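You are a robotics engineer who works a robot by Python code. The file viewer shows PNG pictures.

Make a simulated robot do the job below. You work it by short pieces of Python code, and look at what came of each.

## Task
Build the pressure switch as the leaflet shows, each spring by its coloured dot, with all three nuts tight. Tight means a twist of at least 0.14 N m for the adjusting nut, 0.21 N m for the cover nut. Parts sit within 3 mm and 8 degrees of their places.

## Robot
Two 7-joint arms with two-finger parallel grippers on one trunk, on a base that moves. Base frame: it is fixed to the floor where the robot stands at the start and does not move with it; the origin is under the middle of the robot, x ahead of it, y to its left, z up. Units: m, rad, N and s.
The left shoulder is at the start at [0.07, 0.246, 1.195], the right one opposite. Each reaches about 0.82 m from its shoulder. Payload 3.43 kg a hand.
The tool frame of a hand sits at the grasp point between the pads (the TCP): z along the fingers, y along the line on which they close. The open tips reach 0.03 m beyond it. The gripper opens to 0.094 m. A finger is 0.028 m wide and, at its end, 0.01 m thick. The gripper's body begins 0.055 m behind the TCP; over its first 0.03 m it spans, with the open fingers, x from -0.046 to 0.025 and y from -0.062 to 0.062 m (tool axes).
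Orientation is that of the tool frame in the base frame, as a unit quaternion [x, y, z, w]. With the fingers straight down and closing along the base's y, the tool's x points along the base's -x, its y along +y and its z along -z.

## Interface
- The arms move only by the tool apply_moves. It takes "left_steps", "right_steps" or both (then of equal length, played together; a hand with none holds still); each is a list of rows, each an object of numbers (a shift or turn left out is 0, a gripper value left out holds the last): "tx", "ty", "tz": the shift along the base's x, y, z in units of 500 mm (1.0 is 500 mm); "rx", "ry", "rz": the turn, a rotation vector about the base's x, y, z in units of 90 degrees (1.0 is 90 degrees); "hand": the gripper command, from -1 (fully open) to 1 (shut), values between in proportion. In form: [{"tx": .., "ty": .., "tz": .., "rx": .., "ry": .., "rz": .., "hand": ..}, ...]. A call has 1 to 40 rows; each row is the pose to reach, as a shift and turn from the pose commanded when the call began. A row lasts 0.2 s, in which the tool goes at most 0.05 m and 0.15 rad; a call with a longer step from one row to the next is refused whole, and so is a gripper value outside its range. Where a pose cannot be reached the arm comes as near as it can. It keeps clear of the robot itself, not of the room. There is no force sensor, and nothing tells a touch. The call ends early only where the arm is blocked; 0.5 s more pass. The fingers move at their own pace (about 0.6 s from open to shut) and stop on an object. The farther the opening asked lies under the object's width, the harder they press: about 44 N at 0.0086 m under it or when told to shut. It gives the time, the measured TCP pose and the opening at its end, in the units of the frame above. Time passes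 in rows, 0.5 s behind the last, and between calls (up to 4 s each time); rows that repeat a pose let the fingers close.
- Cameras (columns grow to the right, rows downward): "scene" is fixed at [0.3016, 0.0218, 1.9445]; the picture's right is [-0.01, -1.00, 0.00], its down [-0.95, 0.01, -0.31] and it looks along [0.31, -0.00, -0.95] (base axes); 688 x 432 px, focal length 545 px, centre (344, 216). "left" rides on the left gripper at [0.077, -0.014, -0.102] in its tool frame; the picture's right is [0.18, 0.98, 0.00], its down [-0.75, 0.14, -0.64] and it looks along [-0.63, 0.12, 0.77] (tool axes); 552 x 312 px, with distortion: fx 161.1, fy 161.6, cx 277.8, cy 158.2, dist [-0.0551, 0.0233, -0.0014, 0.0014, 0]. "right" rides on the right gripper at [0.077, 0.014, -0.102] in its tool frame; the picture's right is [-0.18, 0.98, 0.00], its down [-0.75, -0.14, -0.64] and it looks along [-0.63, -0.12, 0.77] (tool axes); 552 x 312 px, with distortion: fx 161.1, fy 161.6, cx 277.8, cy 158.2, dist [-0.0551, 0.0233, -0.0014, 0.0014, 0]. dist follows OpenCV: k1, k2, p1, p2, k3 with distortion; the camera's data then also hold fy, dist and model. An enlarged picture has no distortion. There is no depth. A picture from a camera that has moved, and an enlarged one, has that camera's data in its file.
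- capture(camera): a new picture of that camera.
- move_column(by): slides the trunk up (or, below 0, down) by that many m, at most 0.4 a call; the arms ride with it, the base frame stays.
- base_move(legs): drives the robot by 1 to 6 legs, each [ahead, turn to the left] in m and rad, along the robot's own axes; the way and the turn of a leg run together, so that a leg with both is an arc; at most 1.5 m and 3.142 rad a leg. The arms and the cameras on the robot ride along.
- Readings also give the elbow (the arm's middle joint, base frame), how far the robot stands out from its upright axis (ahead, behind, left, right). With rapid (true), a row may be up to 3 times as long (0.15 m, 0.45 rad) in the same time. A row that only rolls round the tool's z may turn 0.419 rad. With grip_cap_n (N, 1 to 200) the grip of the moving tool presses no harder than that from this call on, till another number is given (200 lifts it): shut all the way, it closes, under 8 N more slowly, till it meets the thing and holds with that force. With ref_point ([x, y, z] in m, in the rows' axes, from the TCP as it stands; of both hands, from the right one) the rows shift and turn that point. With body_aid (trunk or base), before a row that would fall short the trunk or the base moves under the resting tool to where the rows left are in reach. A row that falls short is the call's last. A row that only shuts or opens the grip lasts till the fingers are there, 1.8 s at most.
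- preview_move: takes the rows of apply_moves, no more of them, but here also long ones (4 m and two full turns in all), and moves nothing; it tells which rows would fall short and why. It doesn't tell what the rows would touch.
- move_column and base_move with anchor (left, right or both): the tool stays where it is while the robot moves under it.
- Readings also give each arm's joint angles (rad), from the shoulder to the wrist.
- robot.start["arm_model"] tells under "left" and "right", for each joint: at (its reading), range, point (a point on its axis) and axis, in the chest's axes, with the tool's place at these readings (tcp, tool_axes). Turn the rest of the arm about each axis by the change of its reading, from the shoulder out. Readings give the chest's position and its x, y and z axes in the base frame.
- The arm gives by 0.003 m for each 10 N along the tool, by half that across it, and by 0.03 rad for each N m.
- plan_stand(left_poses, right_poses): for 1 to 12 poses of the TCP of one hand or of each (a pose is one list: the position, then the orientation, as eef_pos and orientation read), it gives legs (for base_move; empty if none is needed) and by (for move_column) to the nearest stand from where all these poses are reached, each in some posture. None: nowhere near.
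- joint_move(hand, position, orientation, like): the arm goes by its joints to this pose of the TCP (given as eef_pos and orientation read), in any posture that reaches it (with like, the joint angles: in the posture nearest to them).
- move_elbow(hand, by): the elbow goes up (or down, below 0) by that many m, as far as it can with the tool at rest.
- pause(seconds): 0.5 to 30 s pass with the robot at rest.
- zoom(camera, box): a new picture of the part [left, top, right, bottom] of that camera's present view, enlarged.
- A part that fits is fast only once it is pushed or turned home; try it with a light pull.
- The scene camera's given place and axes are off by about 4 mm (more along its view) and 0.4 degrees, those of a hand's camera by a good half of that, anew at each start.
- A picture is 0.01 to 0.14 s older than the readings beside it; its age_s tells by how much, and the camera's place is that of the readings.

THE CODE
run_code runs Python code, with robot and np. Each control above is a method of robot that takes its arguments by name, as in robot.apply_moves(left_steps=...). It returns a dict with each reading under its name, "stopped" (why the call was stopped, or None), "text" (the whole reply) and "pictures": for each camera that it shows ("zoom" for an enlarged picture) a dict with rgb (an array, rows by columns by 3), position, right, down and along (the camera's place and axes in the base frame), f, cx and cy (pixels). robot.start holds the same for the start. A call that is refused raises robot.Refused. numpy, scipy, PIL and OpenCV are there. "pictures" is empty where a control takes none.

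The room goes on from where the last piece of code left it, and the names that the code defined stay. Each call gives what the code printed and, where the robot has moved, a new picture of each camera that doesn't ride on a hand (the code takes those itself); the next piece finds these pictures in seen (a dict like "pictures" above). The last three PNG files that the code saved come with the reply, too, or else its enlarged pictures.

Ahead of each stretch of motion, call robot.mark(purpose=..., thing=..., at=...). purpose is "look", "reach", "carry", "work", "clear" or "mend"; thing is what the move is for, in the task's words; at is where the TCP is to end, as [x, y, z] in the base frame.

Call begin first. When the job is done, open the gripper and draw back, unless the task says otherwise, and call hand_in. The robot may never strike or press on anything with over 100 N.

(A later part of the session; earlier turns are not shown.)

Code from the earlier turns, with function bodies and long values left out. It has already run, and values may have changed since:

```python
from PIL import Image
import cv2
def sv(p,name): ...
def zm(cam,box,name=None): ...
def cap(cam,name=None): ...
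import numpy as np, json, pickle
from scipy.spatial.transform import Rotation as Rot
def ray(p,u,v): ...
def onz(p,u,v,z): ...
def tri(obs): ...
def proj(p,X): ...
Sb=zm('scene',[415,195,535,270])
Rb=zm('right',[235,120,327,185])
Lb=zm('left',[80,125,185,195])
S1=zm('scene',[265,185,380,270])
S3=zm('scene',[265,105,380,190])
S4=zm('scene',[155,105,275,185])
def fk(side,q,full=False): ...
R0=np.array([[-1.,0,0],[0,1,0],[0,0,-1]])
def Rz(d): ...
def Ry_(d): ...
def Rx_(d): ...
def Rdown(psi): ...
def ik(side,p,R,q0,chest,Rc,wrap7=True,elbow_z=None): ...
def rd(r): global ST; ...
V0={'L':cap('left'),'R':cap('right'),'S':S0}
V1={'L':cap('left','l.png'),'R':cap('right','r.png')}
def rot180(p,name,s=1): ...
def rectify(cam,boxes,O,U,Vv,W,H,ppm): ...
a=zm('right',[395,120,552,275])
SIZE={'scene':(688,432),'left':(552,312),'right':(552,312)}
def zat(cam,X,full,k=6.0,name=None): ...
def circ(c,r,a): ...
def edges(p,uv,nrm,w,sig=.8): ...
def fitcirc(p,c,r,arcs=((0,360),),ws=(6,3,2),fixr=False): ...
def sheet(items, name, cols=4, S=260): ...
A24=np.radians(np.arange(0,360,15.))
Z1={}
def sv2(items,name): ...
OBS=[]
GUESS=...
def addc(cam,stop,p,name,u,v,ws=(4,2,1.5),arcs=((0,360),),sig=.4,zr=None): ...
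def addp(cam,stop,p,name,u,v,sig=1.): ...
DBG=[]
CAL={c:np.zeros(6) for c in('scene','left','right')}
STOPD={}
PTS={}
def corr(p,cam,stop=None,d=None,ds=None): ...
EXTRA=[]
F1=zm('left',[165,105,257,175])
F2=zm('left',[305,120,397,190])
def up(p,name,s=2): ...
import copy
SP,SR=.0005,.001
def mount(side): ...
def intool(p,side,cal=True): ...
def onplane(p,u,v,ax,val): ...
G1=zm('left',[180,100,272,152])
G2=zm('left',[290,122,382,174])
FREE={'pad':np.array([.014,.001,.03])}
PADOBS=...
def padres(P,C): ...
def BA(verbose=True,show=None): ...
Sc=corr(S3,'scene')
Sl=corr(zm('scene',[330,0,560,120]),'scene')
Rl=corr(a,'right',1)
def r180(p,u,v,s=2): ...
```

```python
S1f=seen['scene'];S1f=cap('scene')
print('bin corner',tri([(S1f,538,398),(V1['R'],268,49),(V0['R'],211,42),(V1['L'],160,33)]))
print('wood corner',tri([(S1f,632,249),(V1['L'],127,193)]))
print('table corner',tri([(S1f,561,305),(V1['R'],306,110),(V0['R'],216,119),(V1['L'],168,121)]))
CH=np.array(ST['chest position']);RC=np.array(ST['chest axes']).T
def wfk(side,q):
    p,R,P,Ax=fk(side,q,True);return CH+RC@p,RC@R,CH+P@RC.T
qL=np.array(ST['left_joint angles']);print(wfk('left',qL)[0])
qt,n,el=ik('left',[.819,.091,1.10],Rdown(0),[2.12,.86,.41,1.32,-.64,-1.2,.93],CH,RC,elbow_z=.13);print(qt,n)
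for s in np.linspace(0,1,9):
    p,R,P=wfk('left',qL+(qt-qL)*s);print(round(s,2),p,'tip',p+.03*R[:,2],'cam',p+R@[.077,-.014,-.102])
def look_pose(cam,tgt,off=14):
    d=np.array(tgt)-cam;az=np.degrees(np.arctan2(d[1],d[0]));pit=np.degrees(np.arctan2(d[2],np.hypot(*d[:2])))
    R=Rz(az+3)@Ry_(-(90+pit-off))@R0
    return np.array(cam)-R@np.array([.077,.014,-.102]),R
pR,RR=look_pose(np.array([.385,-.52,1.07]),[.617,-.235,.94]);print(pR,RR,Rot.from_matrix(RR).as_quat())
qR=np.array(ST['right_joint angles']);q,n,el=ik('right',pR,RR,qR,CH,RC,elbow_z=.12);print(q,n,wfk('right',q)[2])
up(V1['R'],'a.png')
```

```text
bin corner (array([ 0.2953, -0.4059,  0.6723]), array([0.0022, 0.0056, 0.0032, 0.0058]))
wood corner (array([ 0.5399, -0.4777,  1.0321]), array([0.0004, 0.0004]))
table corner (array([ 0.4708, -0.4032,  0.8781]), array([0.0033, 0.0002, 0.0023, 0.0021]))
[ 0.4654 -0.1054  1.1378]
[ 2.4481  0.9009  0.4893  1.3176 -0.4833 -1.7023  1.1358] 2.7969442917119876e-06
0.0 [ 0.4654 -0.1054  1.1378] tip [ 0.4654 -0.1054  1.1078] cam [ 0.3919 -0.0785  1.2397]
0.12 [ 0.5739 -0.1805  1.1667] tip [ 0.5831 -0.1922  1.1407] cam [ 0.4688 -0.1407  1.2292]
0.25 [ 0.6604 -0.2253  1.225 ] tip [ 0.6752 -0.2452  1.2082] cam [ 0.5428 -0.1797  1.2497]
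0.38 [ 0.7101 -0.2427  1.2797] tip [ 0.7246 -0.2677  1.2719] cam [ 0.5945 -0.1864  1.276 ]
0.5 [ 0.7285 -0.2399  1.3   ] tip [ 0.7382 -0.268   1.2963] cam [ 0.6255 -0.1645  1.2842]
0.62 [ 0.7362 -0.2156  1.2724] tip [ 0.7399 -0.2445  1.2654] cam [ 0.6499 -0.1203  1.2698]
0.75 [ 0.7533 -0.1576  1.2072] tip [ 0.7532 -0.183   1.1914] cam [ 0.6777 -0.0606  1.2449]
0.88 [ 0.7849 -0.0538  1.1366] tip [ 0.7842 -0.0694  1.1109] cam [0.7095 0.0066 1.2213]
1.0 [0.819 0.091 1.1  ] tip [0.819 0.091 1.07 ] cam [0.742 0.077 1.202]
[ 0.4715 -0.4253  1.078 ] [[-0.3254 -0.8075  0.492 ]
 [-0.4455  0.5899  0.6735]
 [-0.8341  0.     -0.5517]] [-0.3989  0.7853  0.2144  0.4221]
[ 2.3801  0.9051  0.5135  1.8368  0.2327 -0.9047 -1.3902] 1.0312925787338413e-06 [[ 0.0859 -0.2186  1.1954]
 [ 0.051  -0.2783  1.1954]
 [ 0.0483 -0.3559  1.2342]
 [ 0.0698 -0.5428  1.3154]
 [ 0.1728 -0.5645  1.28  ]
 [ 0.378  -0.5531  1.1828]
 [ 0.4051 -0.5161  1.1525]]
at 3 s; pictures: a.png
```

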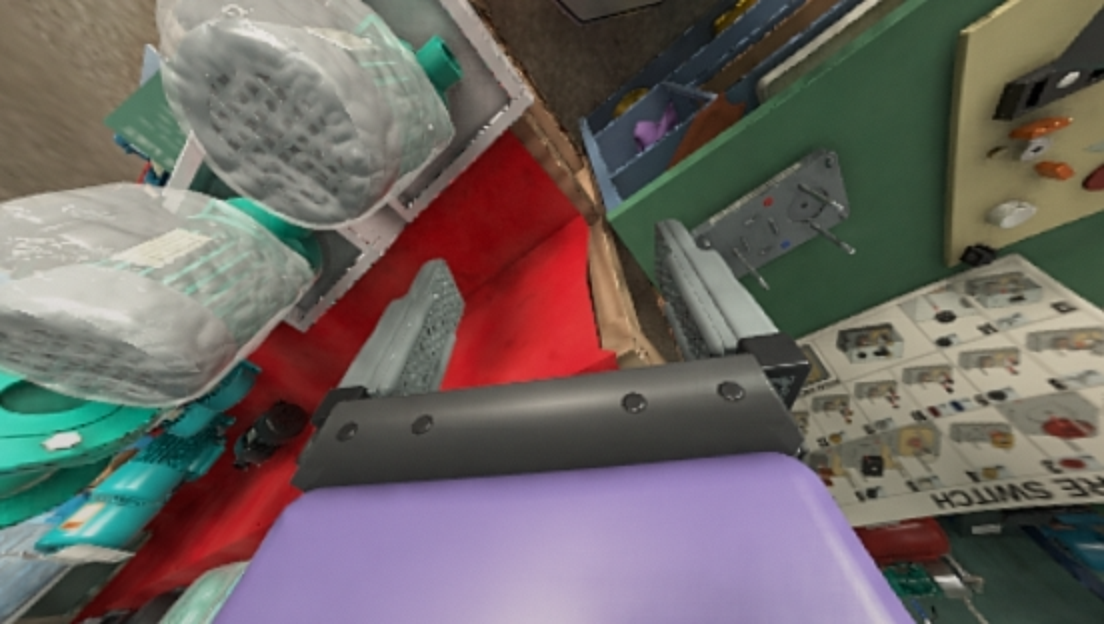

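```python
CMD={'left':[np.array(ST['left_eef_pos']),Rot.from_quat(ST['left_orientation']).as_matrix()],'right':[np.array(ST['right_eef_pos']),Rot.from_quat(ST['right_orientation']).as_matrix()]}
OPEN={'left':.094,'right':.094}
robot.mark(purpose='reach',thing='diaphragm (red disc)',at=[0.819,0.091,0.925])
tp=np.array([.819,.091,1.10])
r=rd(robot.joint_move(hand='left',position=tp.tolist(),orientation=[0,1,0,0],like=qt.tolist()));print(r['text'])
CMD['left']=[tp,Rdown(0)]
V2=cap('left','l.png')
```

```text
time: 7.1
left_eef_pos: [0.819, 0.0912, 1.0997]
left_orientation: [0.0, 1.0, 0.001, 0.0]
left_opening: 0.094
left_joint angles: [2.48, 0.86, 0.41, 1.318, -0.442, -1.658, 1.094]
left_elbow: [0.5308, 0.2558, 1.3372]
right_eef_pos: [0.3357, -0.392, 1.2143]
right_orientation: [0.262, 0.965, 0.001, 0.0]
right_opening: 0.0942
right_joint angles: [2.866, 0.845, 0.798, 2.075, -0.175, -1.874, 1.489]
right_elbow: [0.0145, -0.4906, 1.3882]
trunk travel left (down, up): [-0.775, 0.065]
robot x, y, heading: [0.1144, -0.0308, -0.53]
stands out: [0.603, 0.272, 0.536, 0.526]
chest position: [0.1152, -0.0307, 1.1956]
chest axes: [[0.8628, -0.5056, 0.0001], [0.5056, 0.8628, -0.0002], [0.0, 0.0002, 1.0]]
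at 7 s; pictures: scene, l.png
```

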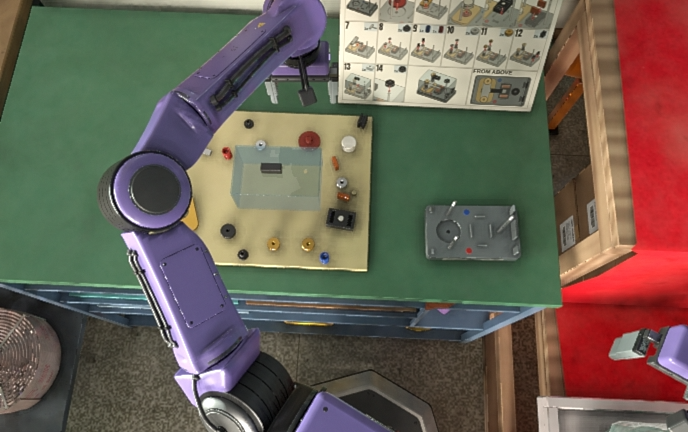

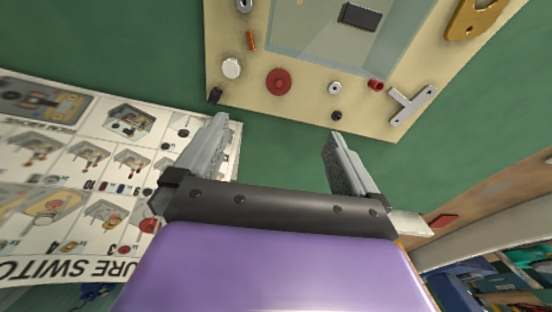

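```python
Z2={'dia':zat('left',[.815,.05,.9],V2),'wash':zat('left',[.83,.225,.9],V2),'lev':zat('left',[.815,.345,.9],V2),'con':zat('left',[.745,.04,.9],V2),'fl':zat('left',[.69,.355,.9],V2),'knob':zat('left',[.717,.14,.98],V2),'grom':zat('left',[.84,-.01,.9],V2)}
Z2['Sgrip']=zm('scene',[250,50,365,122],'b.png')
sv2([Z2[k] for k in('dia','wash','lev','con','fl','knob')],'a.png')
```

```text
at 7 s; pictures: b.png, a.png
```

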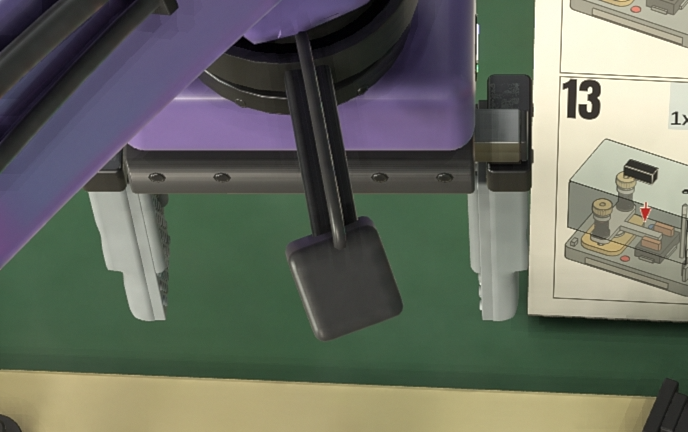

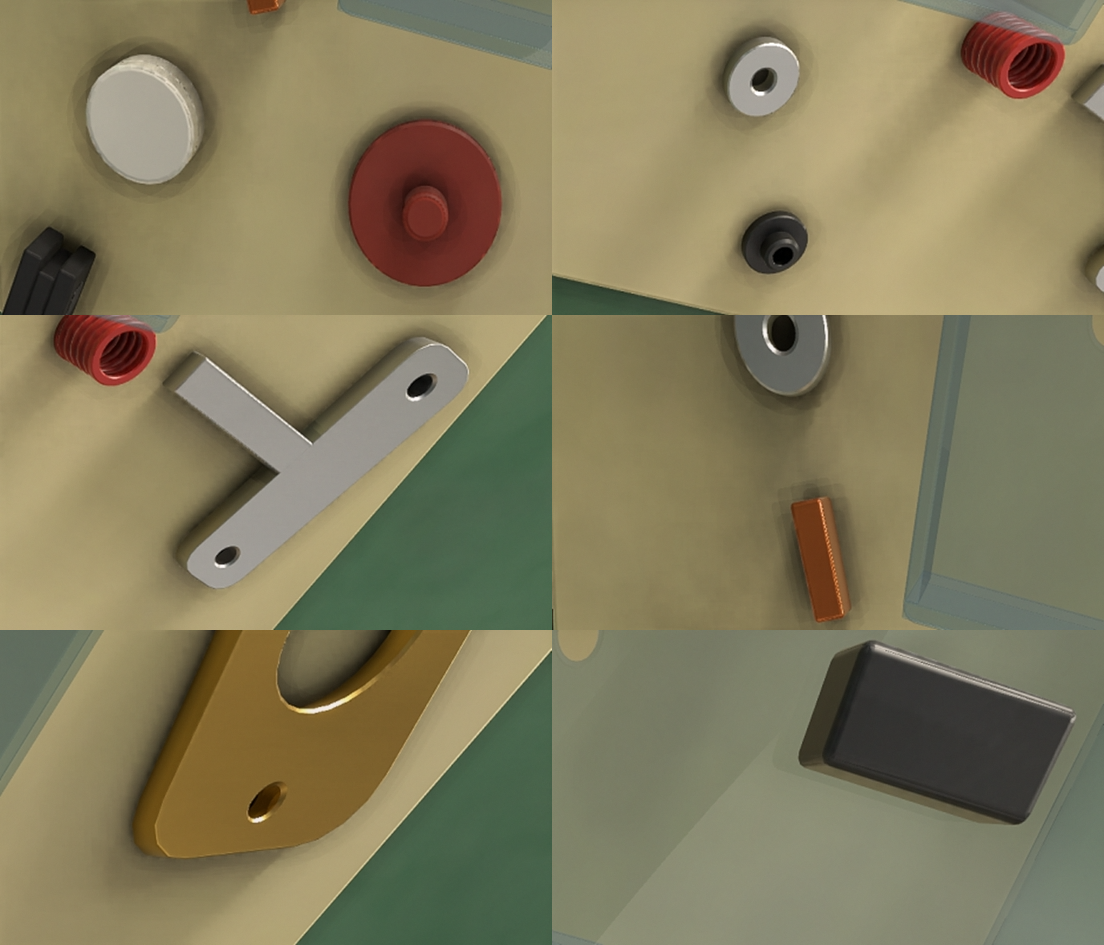

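```python
GUESS.update({'dia':(.891,.023),'wash2':(.8955,.0042),'seat2':(.9,.0035),'redsp':(.914,.0085),'bluesp':(.914,.0085),'lev_h1':(.895,.0042),'lev_h2':(.895,.0042),'fl_h2':(.895,.0042),'wash1':(.8955,.0042),'boss':(.902,.0055)})
addc('left',2,Z2['dia'],'piston',140,121);addc('left',2,Z2['dia'],'dia',425,204,arcs=((-100,100),));addc('left',2,Z2['dia'],'boss',426,217,sig=.8)
addc('scene',0,S3,'dia',277,181,arcs=((-100,100),));addc('scene',0,S3,'boss',275,172,sig=.8)
addc('left',2,Z2['wash'],'wash2',212,81,sig=.7);addc('scene',0,S4,'wash2',591,214,sig=.7)
addc('left',2,Z2['wash'],'seat2',231,256,sig=.7);addc('scene',0,S4,'seat2',522,90,sig=.7)
addc('left',2,Z2['lev'],'lev_h1',227,241,sig=.7);addc('left',2,Z2['lev'],'lev_h2',421,71,sig=.7)
addc('left',2,Z2['fl'],'fl_h2',268,172,sig=.7);addc('left',2,Z2['con'],'wash1',229,19,sig=1.)
addc('left',2,Z2['wash'],'redsp',480,66,sig=1);addc('scene',0,S4,'redsp',403,246,sig=1)
sheet(DBG,'a.png',cols=6,S=190);DBG=[]
def sgrip(P,C,p=Z2['Sgrip']):
    a_,e_,z_=P['pad'];q=corr(p,'scene',d=C['scene']);t=np.array([.819,.091,1.10])
    return np.r_[proj(q,t+R0@[a_,.047+e_,z_])[0]-[164,320],proj(q,t+R0@[a_,-.047-e_,z_])[0]-[483,319]]/3.
EXTRA.append(sgrip)
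BA();print(sgrip(PTS,CAL))
```

```text
rms px 0.44 chi2/n 0.55 extra max 1.2
scene [-2.22 -0.34  6.06  0.55  3.16 -5.88] sd [2.02 2.29 1.23 2.15 1.94 1.06]
left [-1.61 -2.21 -4.56  2.47  1.71 -2.11] sd [0.27 0.47 1.07 1.47 1.44 1.12]
right [ 0.98 -0.43  1.16 -0.75  1.89 -0.36] sd [0.83 1.08 1.14 1.98 1.55 1.27]
('left', 0) [ 0.13  0.04  0.54  0.26 -0.49 -0.59]
('left', 1) [-0.5   0.24 -0.21  0.97  0.4   0.88]
('right', 1) [ 0.26  0.07  0.11  0.16 -0.65 -0.11]
('left', 2) [ 0.24 -0.19 -0.23 -0.92 -0.28 -0.06]
blue [ 0.6553 -0.2285  0.9008] [0.85 0.53 1.37]
boss [0.8179 0.0923 0.9002] [1.09 0.51 2.42]
button [0.6402 0.0247 0.9075] [0.73 0.39 1.28]
cnut [0.6153 0.249  0.9051] [0.73 0.5  1.29]
covhole [0.7122 0.0926 0.9753] [0.93 0.49 1.47]
dia [0.818  0.0918 0.8911] [0.93 0.48 1.76]
fl_c [0.6571 0.3464 0.8984] [0.85 0.78 1.44]
fl_h1 [0.6248 0.3373 0.8981] [0.79 0.67 1.37]
fl_h2 [0.6902 0.3564 0.8981] [0.81 0.68 1.37]
lev_h1 [0.8418 0.3505 0.8978] [0.97 0.76 1.46]
lev_h2 [0.7776 0.3724 0.8978] [0.9  0.77 1.46]
nutA [0.5879 0.0895 0.905 ] [0.69 0.38 1.26]
nutB [0.5888 0.1575 0.905 ] [0.7  0.43 1.26]
piston [0.8068 0.0082 0.9087] [0.85 0.47 1.31]
port [ 0.6158 -0.19    0.8958] [0.79 0.49 1.36]
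red [ 0.5755 -0.2275  0.9008] [0.77 0.53 1.37]
redsp [0.784  0.2615 0.9157] [0.88 0.74 1.58]
sBtop [ 0.65   -0.1898  0.9771] [0.87 0.49 1.33]
sCtop [ 0.615  -0.2899  0.9966] [0.91 0.66 1.42]
sRtop [ 0.5821 -0.189   0.9767] [0.8  0.48 1.31]
seat2 [0.8577 0.222  0.9026] [1.07 0.75 1.82]
wash1 [0.7213 0.0231 0.8982] [0.79 0.47 1.31]
wash2 [0.8056 0.1935 0.8988] [0.91 0.62 1.66]
pad [0.0139 0.0008 0.03  ] [0.15 0.34 0.65]
  big scene 0 piston [-0.8  1.4]
[ 0.1232 -0.2127 -0.3224  0.2217]
at 7 s; pictures: a.png
```

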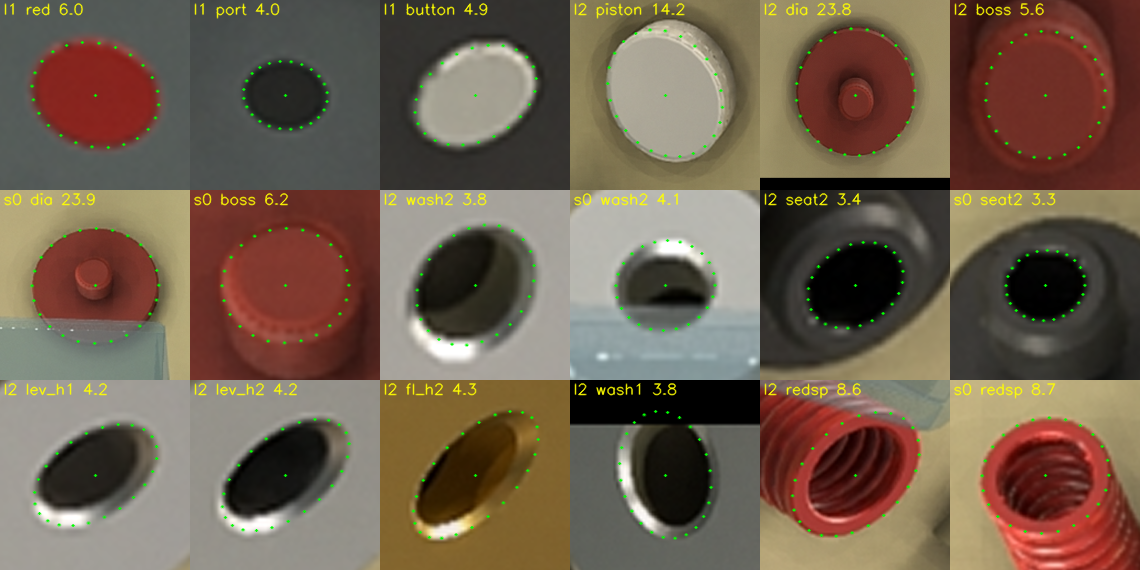

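```python
PSI={'left':0.}
def hv(op): return float(np.clip(1-2*op/.094,-1,1))
def plan(side,wps,acc=.6,nrows=None,wmax=.68):
    # wps: list of dict(p=, R= or psi=, op=, v=, b=)
    p0,Rs=CMD[side];P=[p0];RV=[np.zeros(3)];OP=[OPEN[side]];Vs=[];B=[0];psi=PSI.get(side)
    for w in wps:
        P.append(np.array(w.get('p',P[-1]),float))
        if 'R' in w: RV.append(Rot.from_matrix(w['R']@Rs.T).as_rotvec())
        elif 'psi' in w: RV.append(np.array([0,0,np.radians(w['psi']-PSI[side])]));psi=w['psi']
        else: RV.append(RV[-1])
        OP.append(w.get('op',OP[-1]));Vs.append(w.get('v',.22));B.append(w.get('b',0))
    K=np.c_[np.array(P),np.array(RV),OP];n=len(K);D=[K[0]];VL=[Vs[0]];stopi=[0]
    L=[max(np.linalg.norm(K[i+1,:3]-K[i,:3]),1e-9) for i in range(n-1)];cur=K[0]
    for i in range(1,n):
        b=min(B[i],.5*L[i-1] if B[i-1] else L[i-1],(.5*L[i] if B[i+1] else L[i])) if i<n-1 else 0
        A_=K[i]+(K[i-1]-K[i])*b/L[i-1]
        for s in np.linspace(0,1,41)[1:]: D.append(cur+(A_-cur)*s);VL.append(Vs[i-1])
        cur=A_
        if b>0:
            C_=K[i]+(K[i+1]-K[i])*b/L[i]
            for s in np.linspace(0,1,21)[1:]: D.append((1-s)**2*A_+2*s*(1-s)*K[i]+s*s*C_);VL.append(Vs[i-1]*(1-s)+Vs[i]*s)
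            cur=C_
    D=np.array(D);VL=np.array(VL);d=np.diff(D,axis=0)
    dl=np.linalg.norm(d[:,:3],axis=1);da=np.linalg.norm(d[:,3:6],axis=1)
    ds=np.maximum(np.maximum(dl,da*.22/wmax),1e-9);vl=np.minimum(.22,VL[1:]*ds/np.maximum(dl,1e-12))
    v=np.r_[0.01,np.minimum(vl[:-1],vl[1:]),0.01]
    for i in range(len(ds)): v[i+1]=min(v[i+1],np.sqrt(v[i]**2+2*acc*ds[i]))
    for i in range(len(ds))[::-1]: v[i]=min(v[i],np.sqrt(v[i+1]**2+2*acc*ds[i]))
    t=np.r_[0,np.cumsum(2*ds/(v[1:]+v[:-1]))];N=nrows or max(1,int(np.ceil(t[-1]/.2)))
    tt=np.linspace(0,t[-1],N+1)[1:]
    return np.stack([np.interp(tt,t,D[:,k]) for k in range(7)],1),psi
def torows(side,M):
    p0=CMD[side][0];return [dict(zip(('tx','ty','tz','rx','ry','rz','hand'),[*map(float,(m[:3]-p0)/.5),*map(float,m[3:6]/(np.pi/2)),hv(m[6])])) for m in M]
def run(Ms,psis={},preview=False,quiet=False,**kw):
    args={s+'_steps':torows(s,M) for s,M in Ms.items()}
    if preview: 
        r=robot.preview_move(**args);print(r['text']);return r
    r=rd(robot.apply_moves(**args,**kw))
    for s,M in Ms.items():
        CMD[s]=[M[-1,:3].copy(),Rot.from_rotvec(M[-1,3:6]).as_matrix()@CMD[s][1]];OPEN[s]=M[-1,6]
        if psis.get(s) is not None: PSI[s]=psis[s]
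        e=Rot.from_matrix(Rot.from_quat(r[s+'_orientation']).as_matrix()@CMD[s][1].T).as_rotvec()
        if not quiet: print(s,len(M),'rows cmd',CMD[s][0],'psi',PSI.get(s),'err mm',np.round((np.array(r[s+'_eef_pos'])-CMD[s][0])*1e3,1),'mrad',np.round(e*1e3,1),'open',r[s+'_opening'],'q',r[s+'_joint angles'])
    if r['stopped']: print('STOPPED',r['stopped'],r['text'])
    else:
        extra=[l for l in r['text'].split('\n') if l.split(':')[0] not in robot.start]
        if extra: print(extra)
    return r
def go(left=None,right=None,preview=False,**kw):
    W={s:w for s,w in(('left',left),('right',right)) if w};pl={s:plan(s,w) for s,w in W.items()}
    N=max(len(m) for m,_ in pl.values());pl={s:plan(s,w,nrows=N) for s,w in W.items()}
    return run({s:m for s,(m,_) in pl.items()},{s:ps for s,(_,ps) in pl.items()},preview,**kw)
def grip(op,side='left',n=1,**kw):
    M=np.tile(np.r_[CMD[side][0],0,0,0,op],(n,1));return run({side:M},**kw)
pR,RR=look_pose(np.array([.30,-.44,1.06]),[.617,-.235,.94]);print(pR,RR)
Lw=[dict(p=[.818,.092,.955],op=.03)];Rw=[dict(p=pR,R=RR)]
r=go(Lw,Rw,preview=True)
```

```text
[ 0.4113 -0.3768  1.0721] [[-0.4249 -0.5862  0.6898]
 [-0.3075  0.8101  0.4991]
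 [-0.8514  0.     -0.5245]]
every row is in reach
at 7 s; pictures: scene
```

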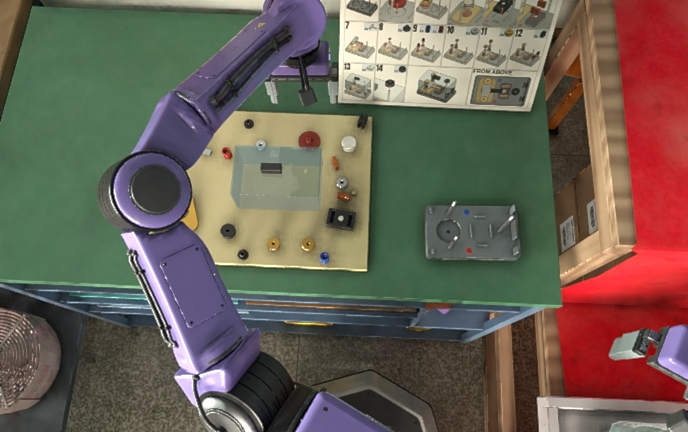

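```python
robot.mark(purpose='reach',thing='diaphragm (red disc)',at=[0.818,0.092,0.925])
r=go(Lw,Rw)
V3=cap('left','l.png');VR=cap('right','r.png')
Z3={'dia':zat('left',[.818,.092,.9],V3,k=4),'Rb':zat('right',[.617,-.235,.94],VR,k=4.5)}
sv2([Z3['dia'],Z3['Rb']],'a.png')
```

```text
left 13 rows cmd [0.818 0.092 0.955] psi 0.0 err mm [ 0.7 -0.5 -0.8] mrad [-2. -4.  2.] open 0.0303 q [2.203, 0.89, 0.41, 1.36, -0.646, -1.274, 0.983]
right 13 rows cmd [ 0.4113 -0.3768  1.0721] psi None err mm [ 0.8 -1.3 -2.7] mrad [-3.9 -0.  -7.1] open 0.0942 q [2.091, 1.463, 0.951, 2.342, -0.948, -0.599, -0.45]
["left joints allow a turn about the tool's z of: [4.189, -2.793]", "right joints allow a turn about the tool's z of: [5.236, -2.443]"]
at 11 s; pictures: scene, l.png, r.png, a.png
```

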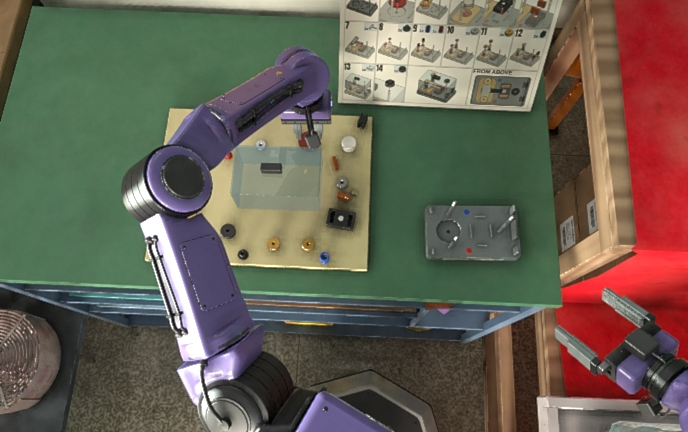

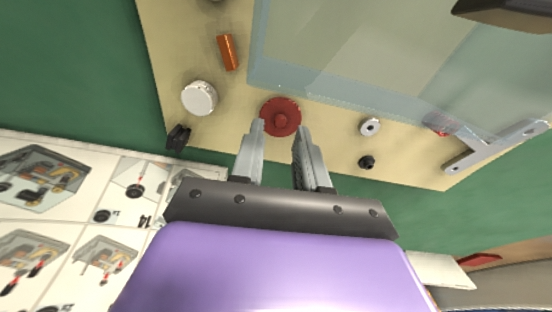

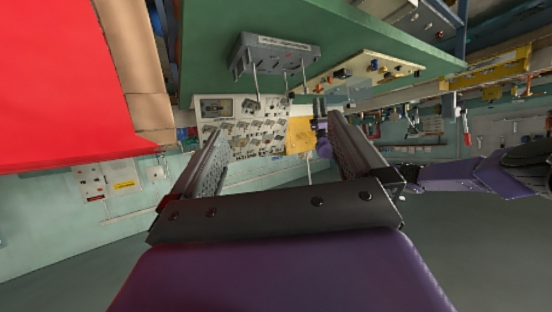

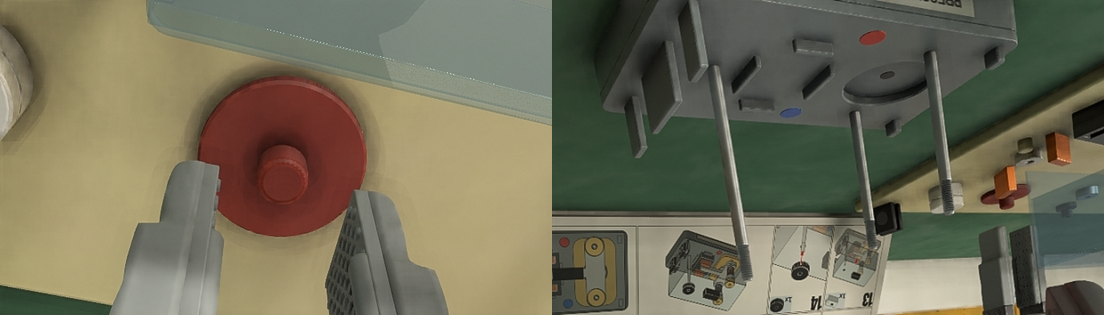

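```python
def vview(cam,full,X,half,stop=None,N=(900,640),up_=(0,0,1),k=6.0,q=None):
    # upright virtual pinhole view centred on X (corrected camera); half = half width in m at X
    cf=(q or (lambda p:corr(p,cam,stop)));fc=cf(full);o=fc['position'];d=np.array(X,float)-o;dist=np.linalg.norm(d);d/=dist
    rt=np.cross(d,up_);rt/=np.linalg.norm(rt);dn=np.cross(d,rt);f=N[0]/2*dist/half
    v=dict(position=o,right=rt,down=dn,along=d,f=f,cx=N[0]/2-.5,cy=N[1]/2-.5)
    gu,gv=np.meshgrid(np.arange(N[0]),np.arange(N[1]));W=o+d+((gu-v['cx'])/f).reshape(-1,1)*rt+((gv-v['cy'])/f).reshape(-1,1)*dn
    uv=proj(fc,W);Wd,Hd=SIZE[cam];lo=np.clip(uv.min(0),0,[Wd,Hd]);hi=np.clip(uv.max(0),0,[Wd,Hd]);tw,th=Wd/k,Hd/k
    nx=max(1,int(np.ceil((hi[0]-lo[0]-4)/(tw-4))));ny=max(1,int(np.ceil((hi[1]-lo[1]-4)/(th-4))))
    out=np.zeros((N[1],N[0],3),np.uint8);best=np.full((N[1],N[0]),0.)
    xs=np.linspace(lo[0],hi[0]-tw,nx) if nx>1 else [(lo[0]+hi[0]-tw)/2];ys=np.linspace(lo[1],hi[1]-th,ny) if ny>1 else [(lo[1]+hi[1]-th)/2]
    for x in xs:
        for y in ys:
            x_=int(round(min(max(x,0),Wd-tw)));y_=int(round(min(max(y,0),Hd-th)))
            p=zm(cam,[x_,y_,x_+int(tw),y_+int(th)]);w=proj(cf(p),W).reshape(N[1],N[0],2).astype(np.float32);h_,w_=p['rgb'].shape[:2]
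            im=cv2.remap(p['rgb'],w[...,0],w[...,1],cv2.INTER_CUBIC)
            m=np.minimum(np.minimum(w[...,0],w_-1-w[...,0]),np.minimum(w[...,1],h_-1-w[...,1]));sel=m>best;out[sel]=im[sel];best[sel]=m[sel]
    v['rgb']=out;return v
def draw(v,name,pls=(),gain=1.,gam=1.):
    im=np.clip(255*gain*(v['rgb']/255.)**gam,0,255).astype(np.uint8).copy();cols=[(0,255,0),(255,0,255),(0,255,255),(255,255,0)]
    for i,L in enumerate(pls):
        for q in proj(v,L):
            if np.all(abs(q)<5000): cv2.circle(im,(int(q[0]*16),int(q[1]*16)),18,cols[i%4],-1,cv2.LINE_AA,4)
    Image.fromarray(im).save(name)
Ra=zat('right',[.617,-.19,.935],VR);Rb2=zat('right',[.6,-.29,.94],VR);Rc=zat('right',[.8,.06,.92],VR);Rd=zat('right',[.61,.07,.9],VR)
up(Ra,'a.png');up(Rb2,'b.png');sv2([Rc,Rd],'c.png')
Z3.update({'d6':zat('left',[.818,.092,.91],V3),'pis':zat('left',[.807,.008,.9],V3),'wash':zat('left',[.83,.21,.9],V3),'lev':zat('left',[.83,.34,.9],V3),'con':zat('left',[.763,.037,.9],V3),'grom':zat('left',[.857,-.02,.9],V3)})
```

```text
at 11 s; pictures: a.png, b.png, c.png
```

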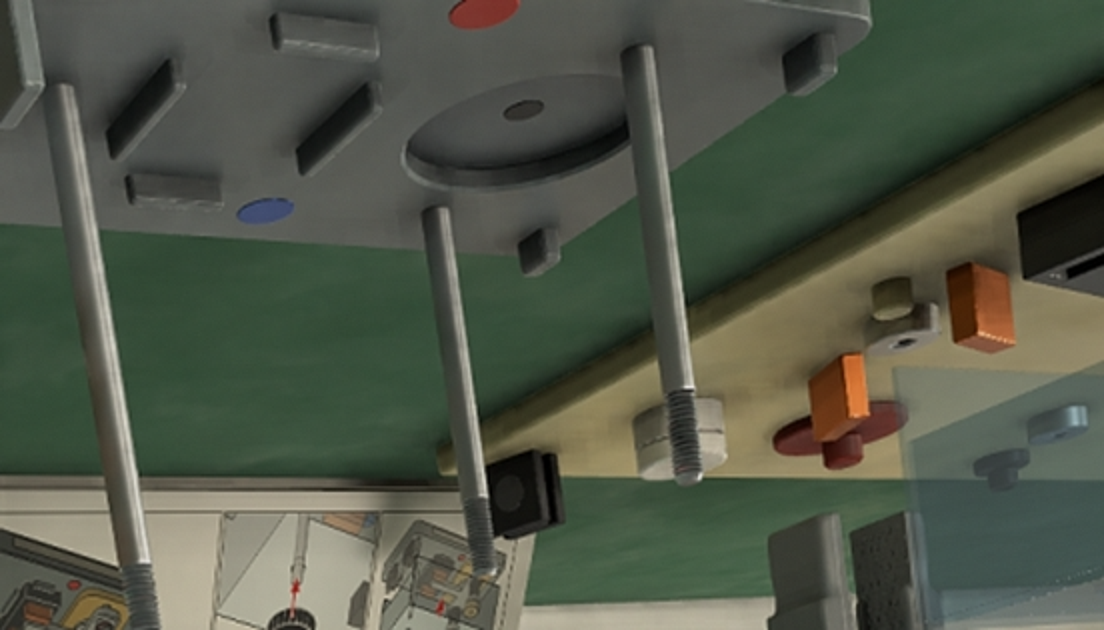

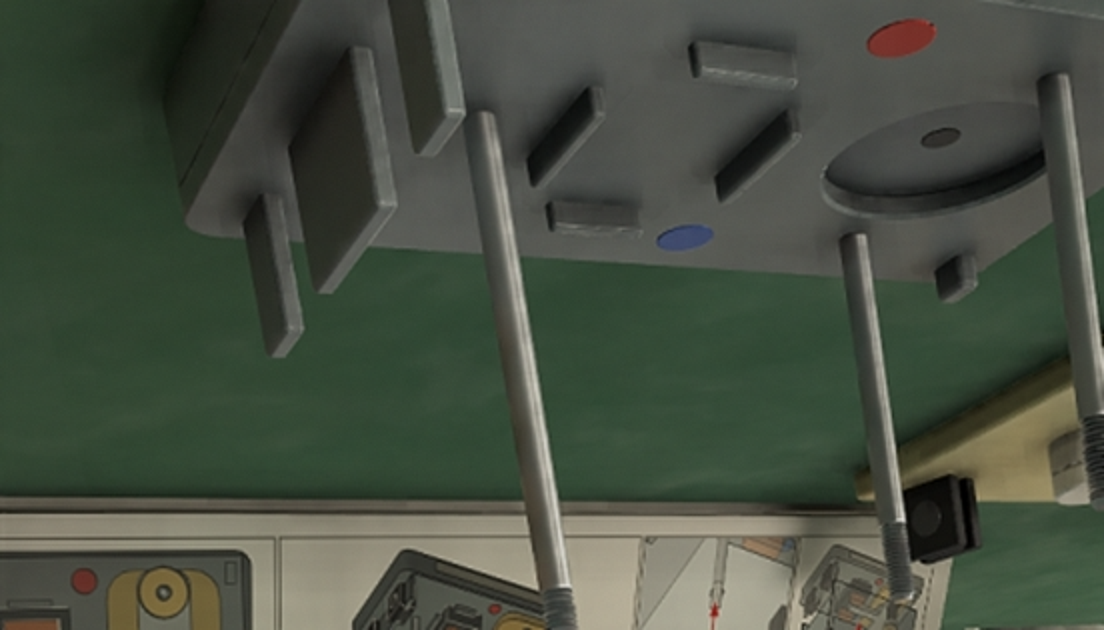

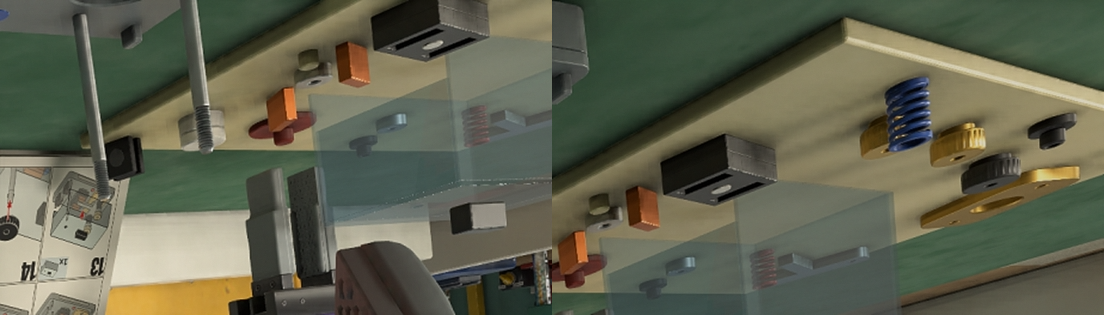

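```python
sv2([Z3[k] for k in('d6','pis','wash','lev','con','grom')],'a.png');up(Z3['d6'],'b.png')
```

```text
at 11 s; pictures: a.png, b.png
```

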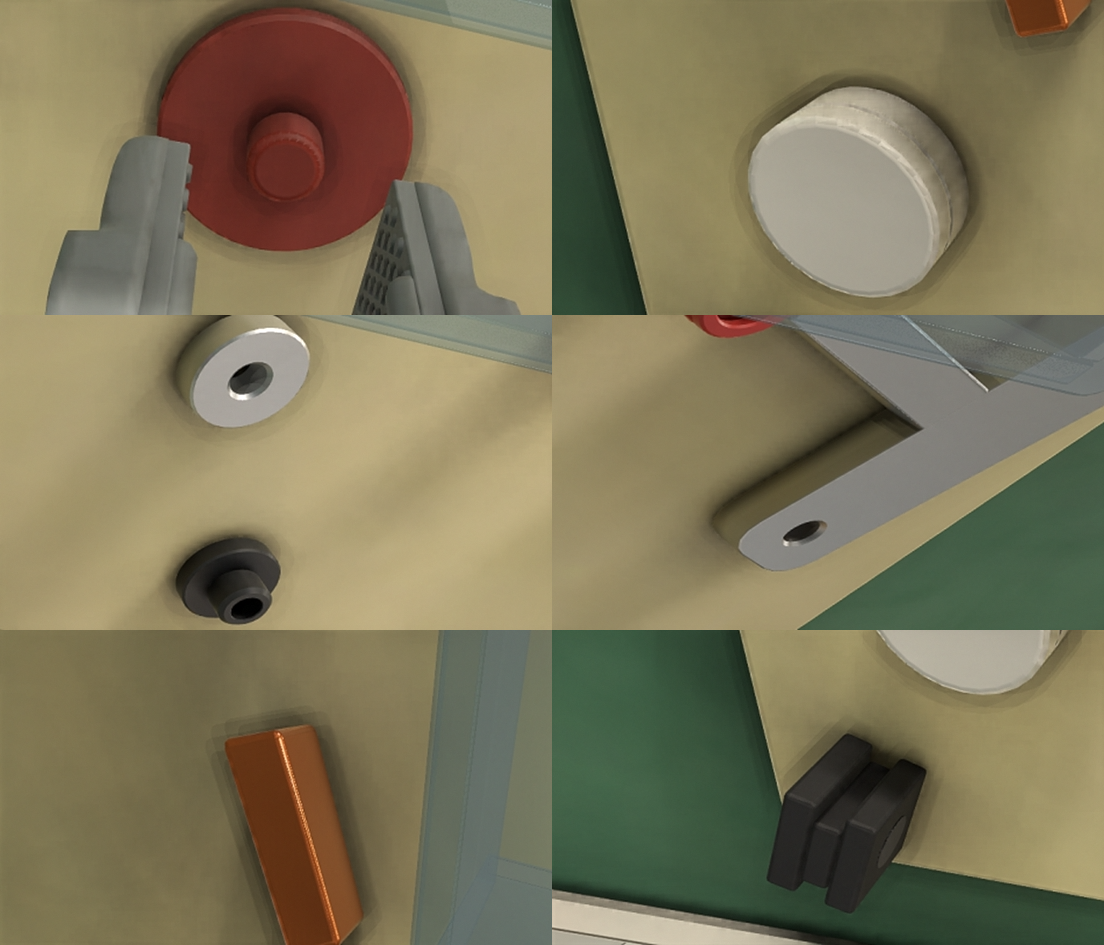

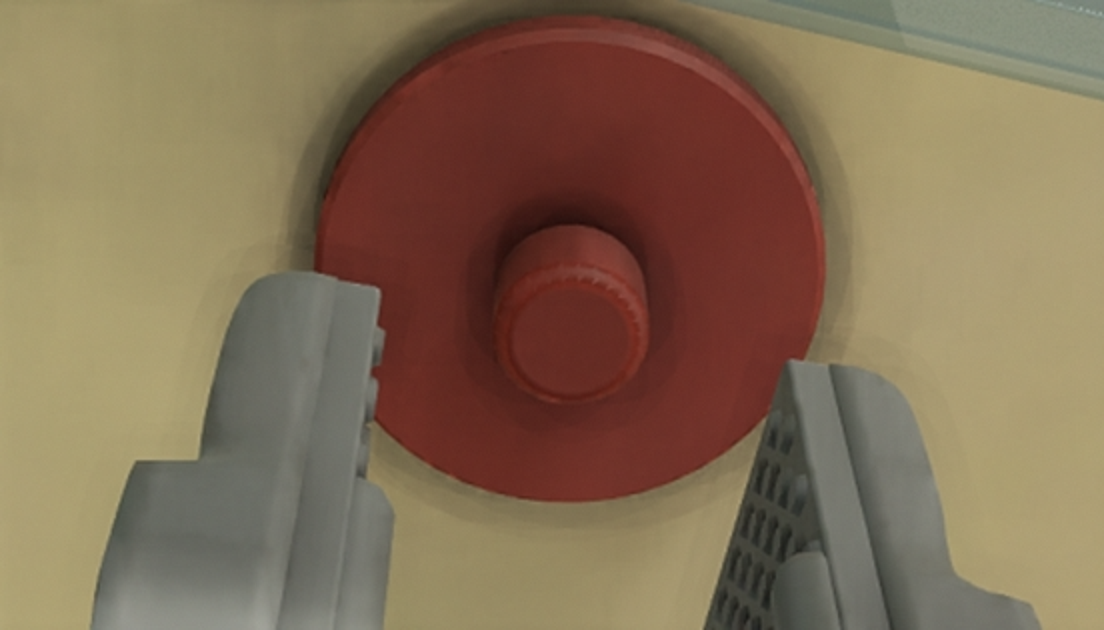

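```python
GUESS.update({'red':(.9,.006),'blue':(.9,.006),'port':(.895,.004),'button':(.907,.005),'piston':(.908,.0142),'dia':(.8925,.024),'boss':(.903,.0055),'wash2':(.898,.0042),'seat2':(.902,.0034),'lev_h1':(.898,.0042),'lev_h2':(.898,.0042),'wash1':(.898,.0042),'nutB':(.905,.0034),'nutA':(.905,.0034),'cnut':(.905,.0034),'fl_h1':(.898,.0042),'fl_h2':(.898,.0042)})
addc('right',3,Rb2,'red',450.5,19,ws=(2,1.5));addc('right',3,Ra,'blue',133,105,ws=(2,1.5));addc('right',3,Ra,'port',261.5,55,ws=(2,1.5));addc('right',3,Rd,'button',171,189,ws=(2,1.5))
addp('right',3,Ra,'sRtop',344.5,240.5);addp('right',3,Ra,'sBtop',243.5,289);addp('right',3,Ra,'wash1',452,171.5);addp('right',3,Ra,'boss',422,231);addp('right',3,Rd,'nutB',406,157);addp('right',3,Rd,'cnut',440,185);addp('right',3,Rd,'fl_h1',491,185);addp('right',3,Rd,'fl_h2',395,216,sig=1.5)
addc('left',3,Z3['d6'],'dia',285,131,arcs=((-55,55),(100,125),(-125,-100)),sig=1.);addc('left',3,Z3['d6'],'boss',287,170,ws=(3,2),sig=1.)
addc('left',3,Z3['pis'],'piston',292,208,arcs=((-120,60),),sig=1.)
addc('left',3,Z3['wash'],'wash2',250,65,sig=.7);addc('left',3,Z3['wash'],'seat2',247,293,sig=.7);addc('left',3,Z3['lev'],'lev_h1',252,218,sig=.7)
for o in OBS:
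    if o['name']=='piston':o['sig']=1.
PADOBS+= [(Z3['d6'],190.5,144,+1,-1,.030,1.),(Z3['d6'],394.5,180,+1,+1,.030,1.)]
sheet(DBG,'a.png',cols=5,S=220);DBG=[]
BA()
t3=np.array([.818,.092,.955]);q=corr(Ra,'right',3);a_,e_,z_=PTS['pad']
print([proj(q,t3+R0@[sx*a_,sy*(.015+e_),z_])[0]*2 for sx in(1,-1) for sy in (-1,1)])
```

```text
rms px 0.95 chi2/n 0.63 extra max 1.2
scene [-1.96  1.09  4.84  2.22  2.94 -5.85] sd [1.9  2.11 1.04 1.95 1.77 0.89]
left [-1.67 -2.44 -5.4   0.66  1.67 -2.49] sd [0.21 0.43 0.55 1.33 1.18 0.98]
right [ 1.22 -0.04  0.25 -1.32  1.07 -0.57] sd [0.67 0.88 0.69 1.33 1.19 1.09]
('right', 1) [ 0.37  0.1   0.23  0.4  -0.74 -0.02]
('left', 2) [ 0.56 -0.03 -0.15 -0.28 -0.62 -0.87]
('right', 3) [ 0.03 -0.07 -0.13  0.04  0.06 -0.57]
('left', 3) [-0.9  -0.21 -0.29 -0.81  0.22  0.83]
blue [ 0.6554 -0.2286  0.9019] [0.48 0.42 0.68]
boss [0.817  0.0923 0.9052] [0.57 0.37 0.99]
button [0.6404 0.0246 0.9084] [0.4  0.32 0.67]
cnut [0.6154 0.2491 0.9057] [0.45 0.43 0.75]
covhole [0.7123 0.0926 0.9763] [0.68 0.44 1.04]
dia [0.8187 0.092  0.8899] [0.68 0.38 1.73]
fl_c [0.6574 0.3466 0.8989] [0.6  0.71 0.95]
fl_h1 [0.625  0.3376 0.8985] [0.52 0.57 0.82]
fl_h2 [0.6905 0.3567 0.8985] [0.51 0.57 0.81]
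lev_h1 [0.8423 0.3507 0.8987] [0.61 0.65 0.88]
lev_h2 [0.7779 0.3725 0.8987] [0.57 0.65 0.88]
nutA [0.588  0.0895 0.9057] [0.4  0.32 0.7 ]
nutB [0.5889 0.1576 0.9057] [0.41 0.37 0.7 ]
piston [0.807  0.0084 0.9092] [0.5  0.38 0.78]
port [ 0.6158 -0.19    0.8969] [0.44 0.39 0.67]
red [ 0.5755 -0.2276  0.9018] [0.43 0.41 0.67]
redsp [0.7843 0.2617 0.9165] [0.56 0.67 1.17]
sBtop [ 0.6499 -0.1898  0.9783] [0.52 0.4  0.71]
sCtop [ 0.6149 -0.29    0.9977] [0.61 0.58 0.91]
sRtop [ 0.5821 -0.1891  0.9777] [0.46 0.39 0.69]
seat2 [0.858  0.2221 0.9037] [0.62 0.55 0.92]
wash1 [0.7215 0.0232 0.8989] [0.46 0.38 0.75]
wash2 [0.8063 0.1936 0.8991] [0.54 0.51 0.95]
pad [0.014  0.0011 0.0301] [0.11 0.13 0.59]
  big scene 0 dia [-0.   1.7]
  big right 3 fl_h2 [7.4 5.7]
  big left 3 dia [0.9 6. ]
[array([843.4975, 508.9118]), array([908.8567, 507.3849]), array([788.7683, 530.9604]), array([853.076 , 529.0056])]
at 11 s; pictures: a.png
```

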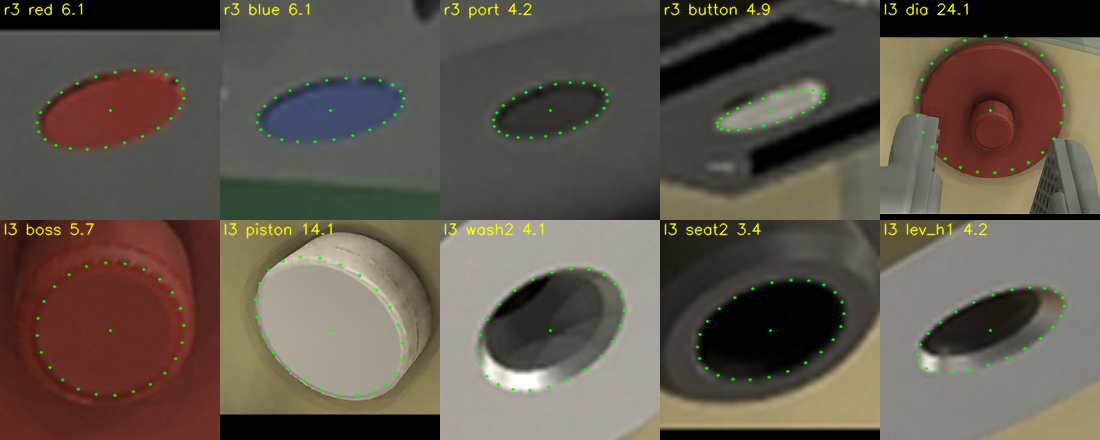

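```python
OBS[:]=[o for o in OBS if not((o['name']=='fl_h2' and o['cam']=='right' and o['stop']==3) or o['name']=='dia')]
def rgrip(P,C,p=Ra):
    a_,e_,z_=P['pad'];q=corr(p,'right',3,d=C['right'])
    return np.r_[proj(q,t3+R0@[a_,.015+e_,z_])[0]-[452.7,256],proj(q,t3+R0@[a_,-.015-e_,z_])[0]-[419.5,256.3]]/1.5
EXTRA.append(rgrip);BA(show=['red','boss','piston','wash1','sRtop','sBtop','sCtop','port','pad']);print(rgrip(PTS,CAL))
q=corr(Z3['d6'],'left',3)
for z in(.893,.895):
    c,r_,e=fitcirc(q,[.817,.092,z],.0238,arcs=((-35,35),(95,120),(-115,-95)),ws=(8,4,2));print('top rim',c,r_,e)
    c2,r2,e=fitcirc(q,[.817,.092,z-.004],.0238,arcs=((130,230),),ws=(8,4,2),fixr=True);print('bottom rim',c2,r2,e)
for z in(.903,.905):print(fitcirc(q,[.817,.092,z],.0056,ws=(3,2)))
q=corr(Rd,'right',3);print('tray corner',tri([(q,291,42),(corr(S1,'scene'),571,429)]))
v=vview('right',VR,[.78,.06,.91],.07,3);draw(v,'a.png',[circ([.817,.0923,.905],.0056,A24),circ([.817,.0923,.895],.024,A24),circ([.807,.0084,.909],.014,A24),circ([.807,.0084,.891],.015,A24)])
```

```text
rms px 0.47 chi2/n 0.54 extra max 1.1
scene [-1.92  1.89  4.71  3.02  2.74 -5.71] sd [1.89 2.11 1.02 1.95 1.76 0.88]
left [-1.73 -2.3  -5.5   0.76  2.01 -1.98] sd [0.21 0.41 0.55 1.31 1.16 0.97]
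right [ 1.38 -0.01  0.28 -0.62  1.52 -0.26] sd [0.66 0.87 0.67 1.21 1.09 1.07]
('right', 1) [ 0.4  -0.04  0.19  0.06 -0.7  -0.04]
('left', 2) [ 0.49  0.04 -0.2  -0.24 -0.63 -1.04]
('right', 3) [ 0.19 -0.13 -0.02  0.32 -0.17 -1.19]
('left', 3) [-1.06 -0.14 -0.36 -0.54  0.3   0.54]
boss [0.817  0.0924 0.9052] [0.56 0.36 0.98]
piston [0.8068 0.0085 0.9093] [0.49 0.36 0.77]
port [ 0.6159 -0.1898  0.8969] [0.44 0.36 0.66]
red [ 0.5755 -0.2274  0.9019] [0.42 0.38 0.66]
sBtop [ 0.6499 -0.1897  0.9783] [0.51 0.38 0.7 ]
sCtop [ 0.6148 -0.2898  0.9977] [0.61 0.56 0.91]
sRtop [ 0.5821 -0.1889  0.9777] [0.46 0.37 0.69]
wash1 [0.7215 0.0234 0.899 ] [0.45 0.36 0.73]
pad [0.0139 0.0011 0.0298] [0.11 0.13 0.56]
  big scene 0 piston [-1.3  2.9]
[ 1.0713 -1.323   1.4331 -1.0032]
top rim [0.8182 0.0922 0.893 ] 0.02402806693319235 0.09396007740838819
bottom rim [0.8181 0.0923 0.889 ] 0.0238 0.2311273236791305
top rim [0.8172 0.092  0.895 ] 0.02373800113286477 0.09394977875029059
bottom rim [0.8175 0.0921 0.891 ] 0.0238 0.15466688910358956
(array([0.8172, 0.0918, 0.903 ]), np.float64(0.00596997576467823), 0.7537141607389256)
(array([0.8171, 0.0924, 0.905 ]), np.float64(0.005722829026439463), 0.45376982701217733)
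tray corner (array([ 0.54  , -0.0268,  0.8911]), array([0.0001, 0.0001]))
at 11 s; pictures: a.png
```

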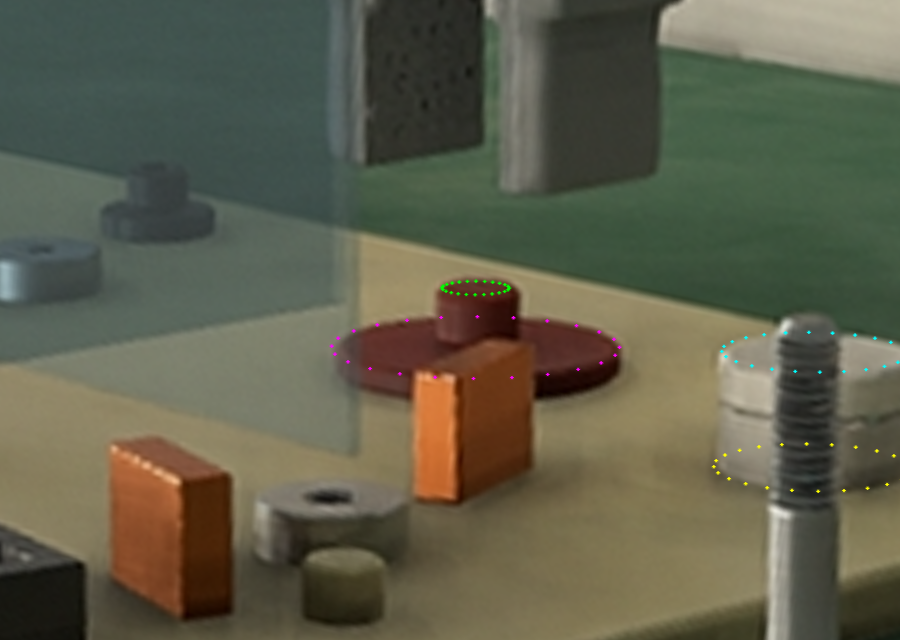

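```python
def toolpose(pc,side='left'):
    m=intool(pc,side);Rm=np.array([m['right'],m['down'],m['along']]).T;Rw=np.array([pc['right'],pc['down'],pc['along']]).T
    Rt=Rw@Rm.T;return pc['position']-Rt@m['position'],Rt
def perr(pc,p,R):
    t,Rt=toolpose(pc);return np.round((t-p)*1e3,2),np.round(Rot.from_matrix(Rt@R.T).as_rotvec()*1e3,1)
print('stop2',perr(corr(V2,'left',2),np.array([.819,.091,1.1]),R0),'raw',perr(corr(V2,'left'),np.array([.819,.091,1.1]),R0))
print('stop3',perr(corr(V3,'left',3),t3,R0),'raw',perr(corr(V3,'left'),t3,R0))
r=go([dict(p=[.8171,.0923,.9267],op=.024,v=.08)])
r=grip(0.,grip_cap_n=25)
V4=cap('left');Z4=zat('left',[.817,.092,.9],V4);up(Z4,'a.png')
v=vview('right',VR,[.817,.092,.91],.05,3);draw(v,'b.png')
```

```text
stop2 (array([ 0.95,  0.41, -0.42]), array([0.7, 2.4, 1.2])) raw (array([ 0.46,  0.37, -0.22]), array([1. , 3.1, 2.2]))
stop3 (array([ 1.57, -1.3 , -0.54]), array([ 1.3, -2.2,  2.5])) raw (array([ 2.62, -1.16, -0.18]), array([ 1.9, -2.5,  1.9]))
left 3 rows cmd [0.8171 0.0923 0.9267] psi 0.0 err mm [ 1.  -0.4  1.3] mrad [ 0. -2.  2.] open 0.0246 q [2.14, 0.88, 0.408, 1.351, -0.663, -1.203, 0.955]
["left joints allow a turn about the tool's z of: [4.189, -2.967]"]
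left 1 rows cmd [0.8171 0.0923 0.9267] psi 0.0 err mm [ 1.3 -0.2  1.2] mrad [ 0. -2.  2.] open 0.0129 q [2.138, 0.88, 0.408, 1.347, -0.661, -1.203, 0.953]
["left joints allow a turn about the tool's z of: [4.189, -2.967]"]
at 13 s; pictures: scene, a.png, b.png
```

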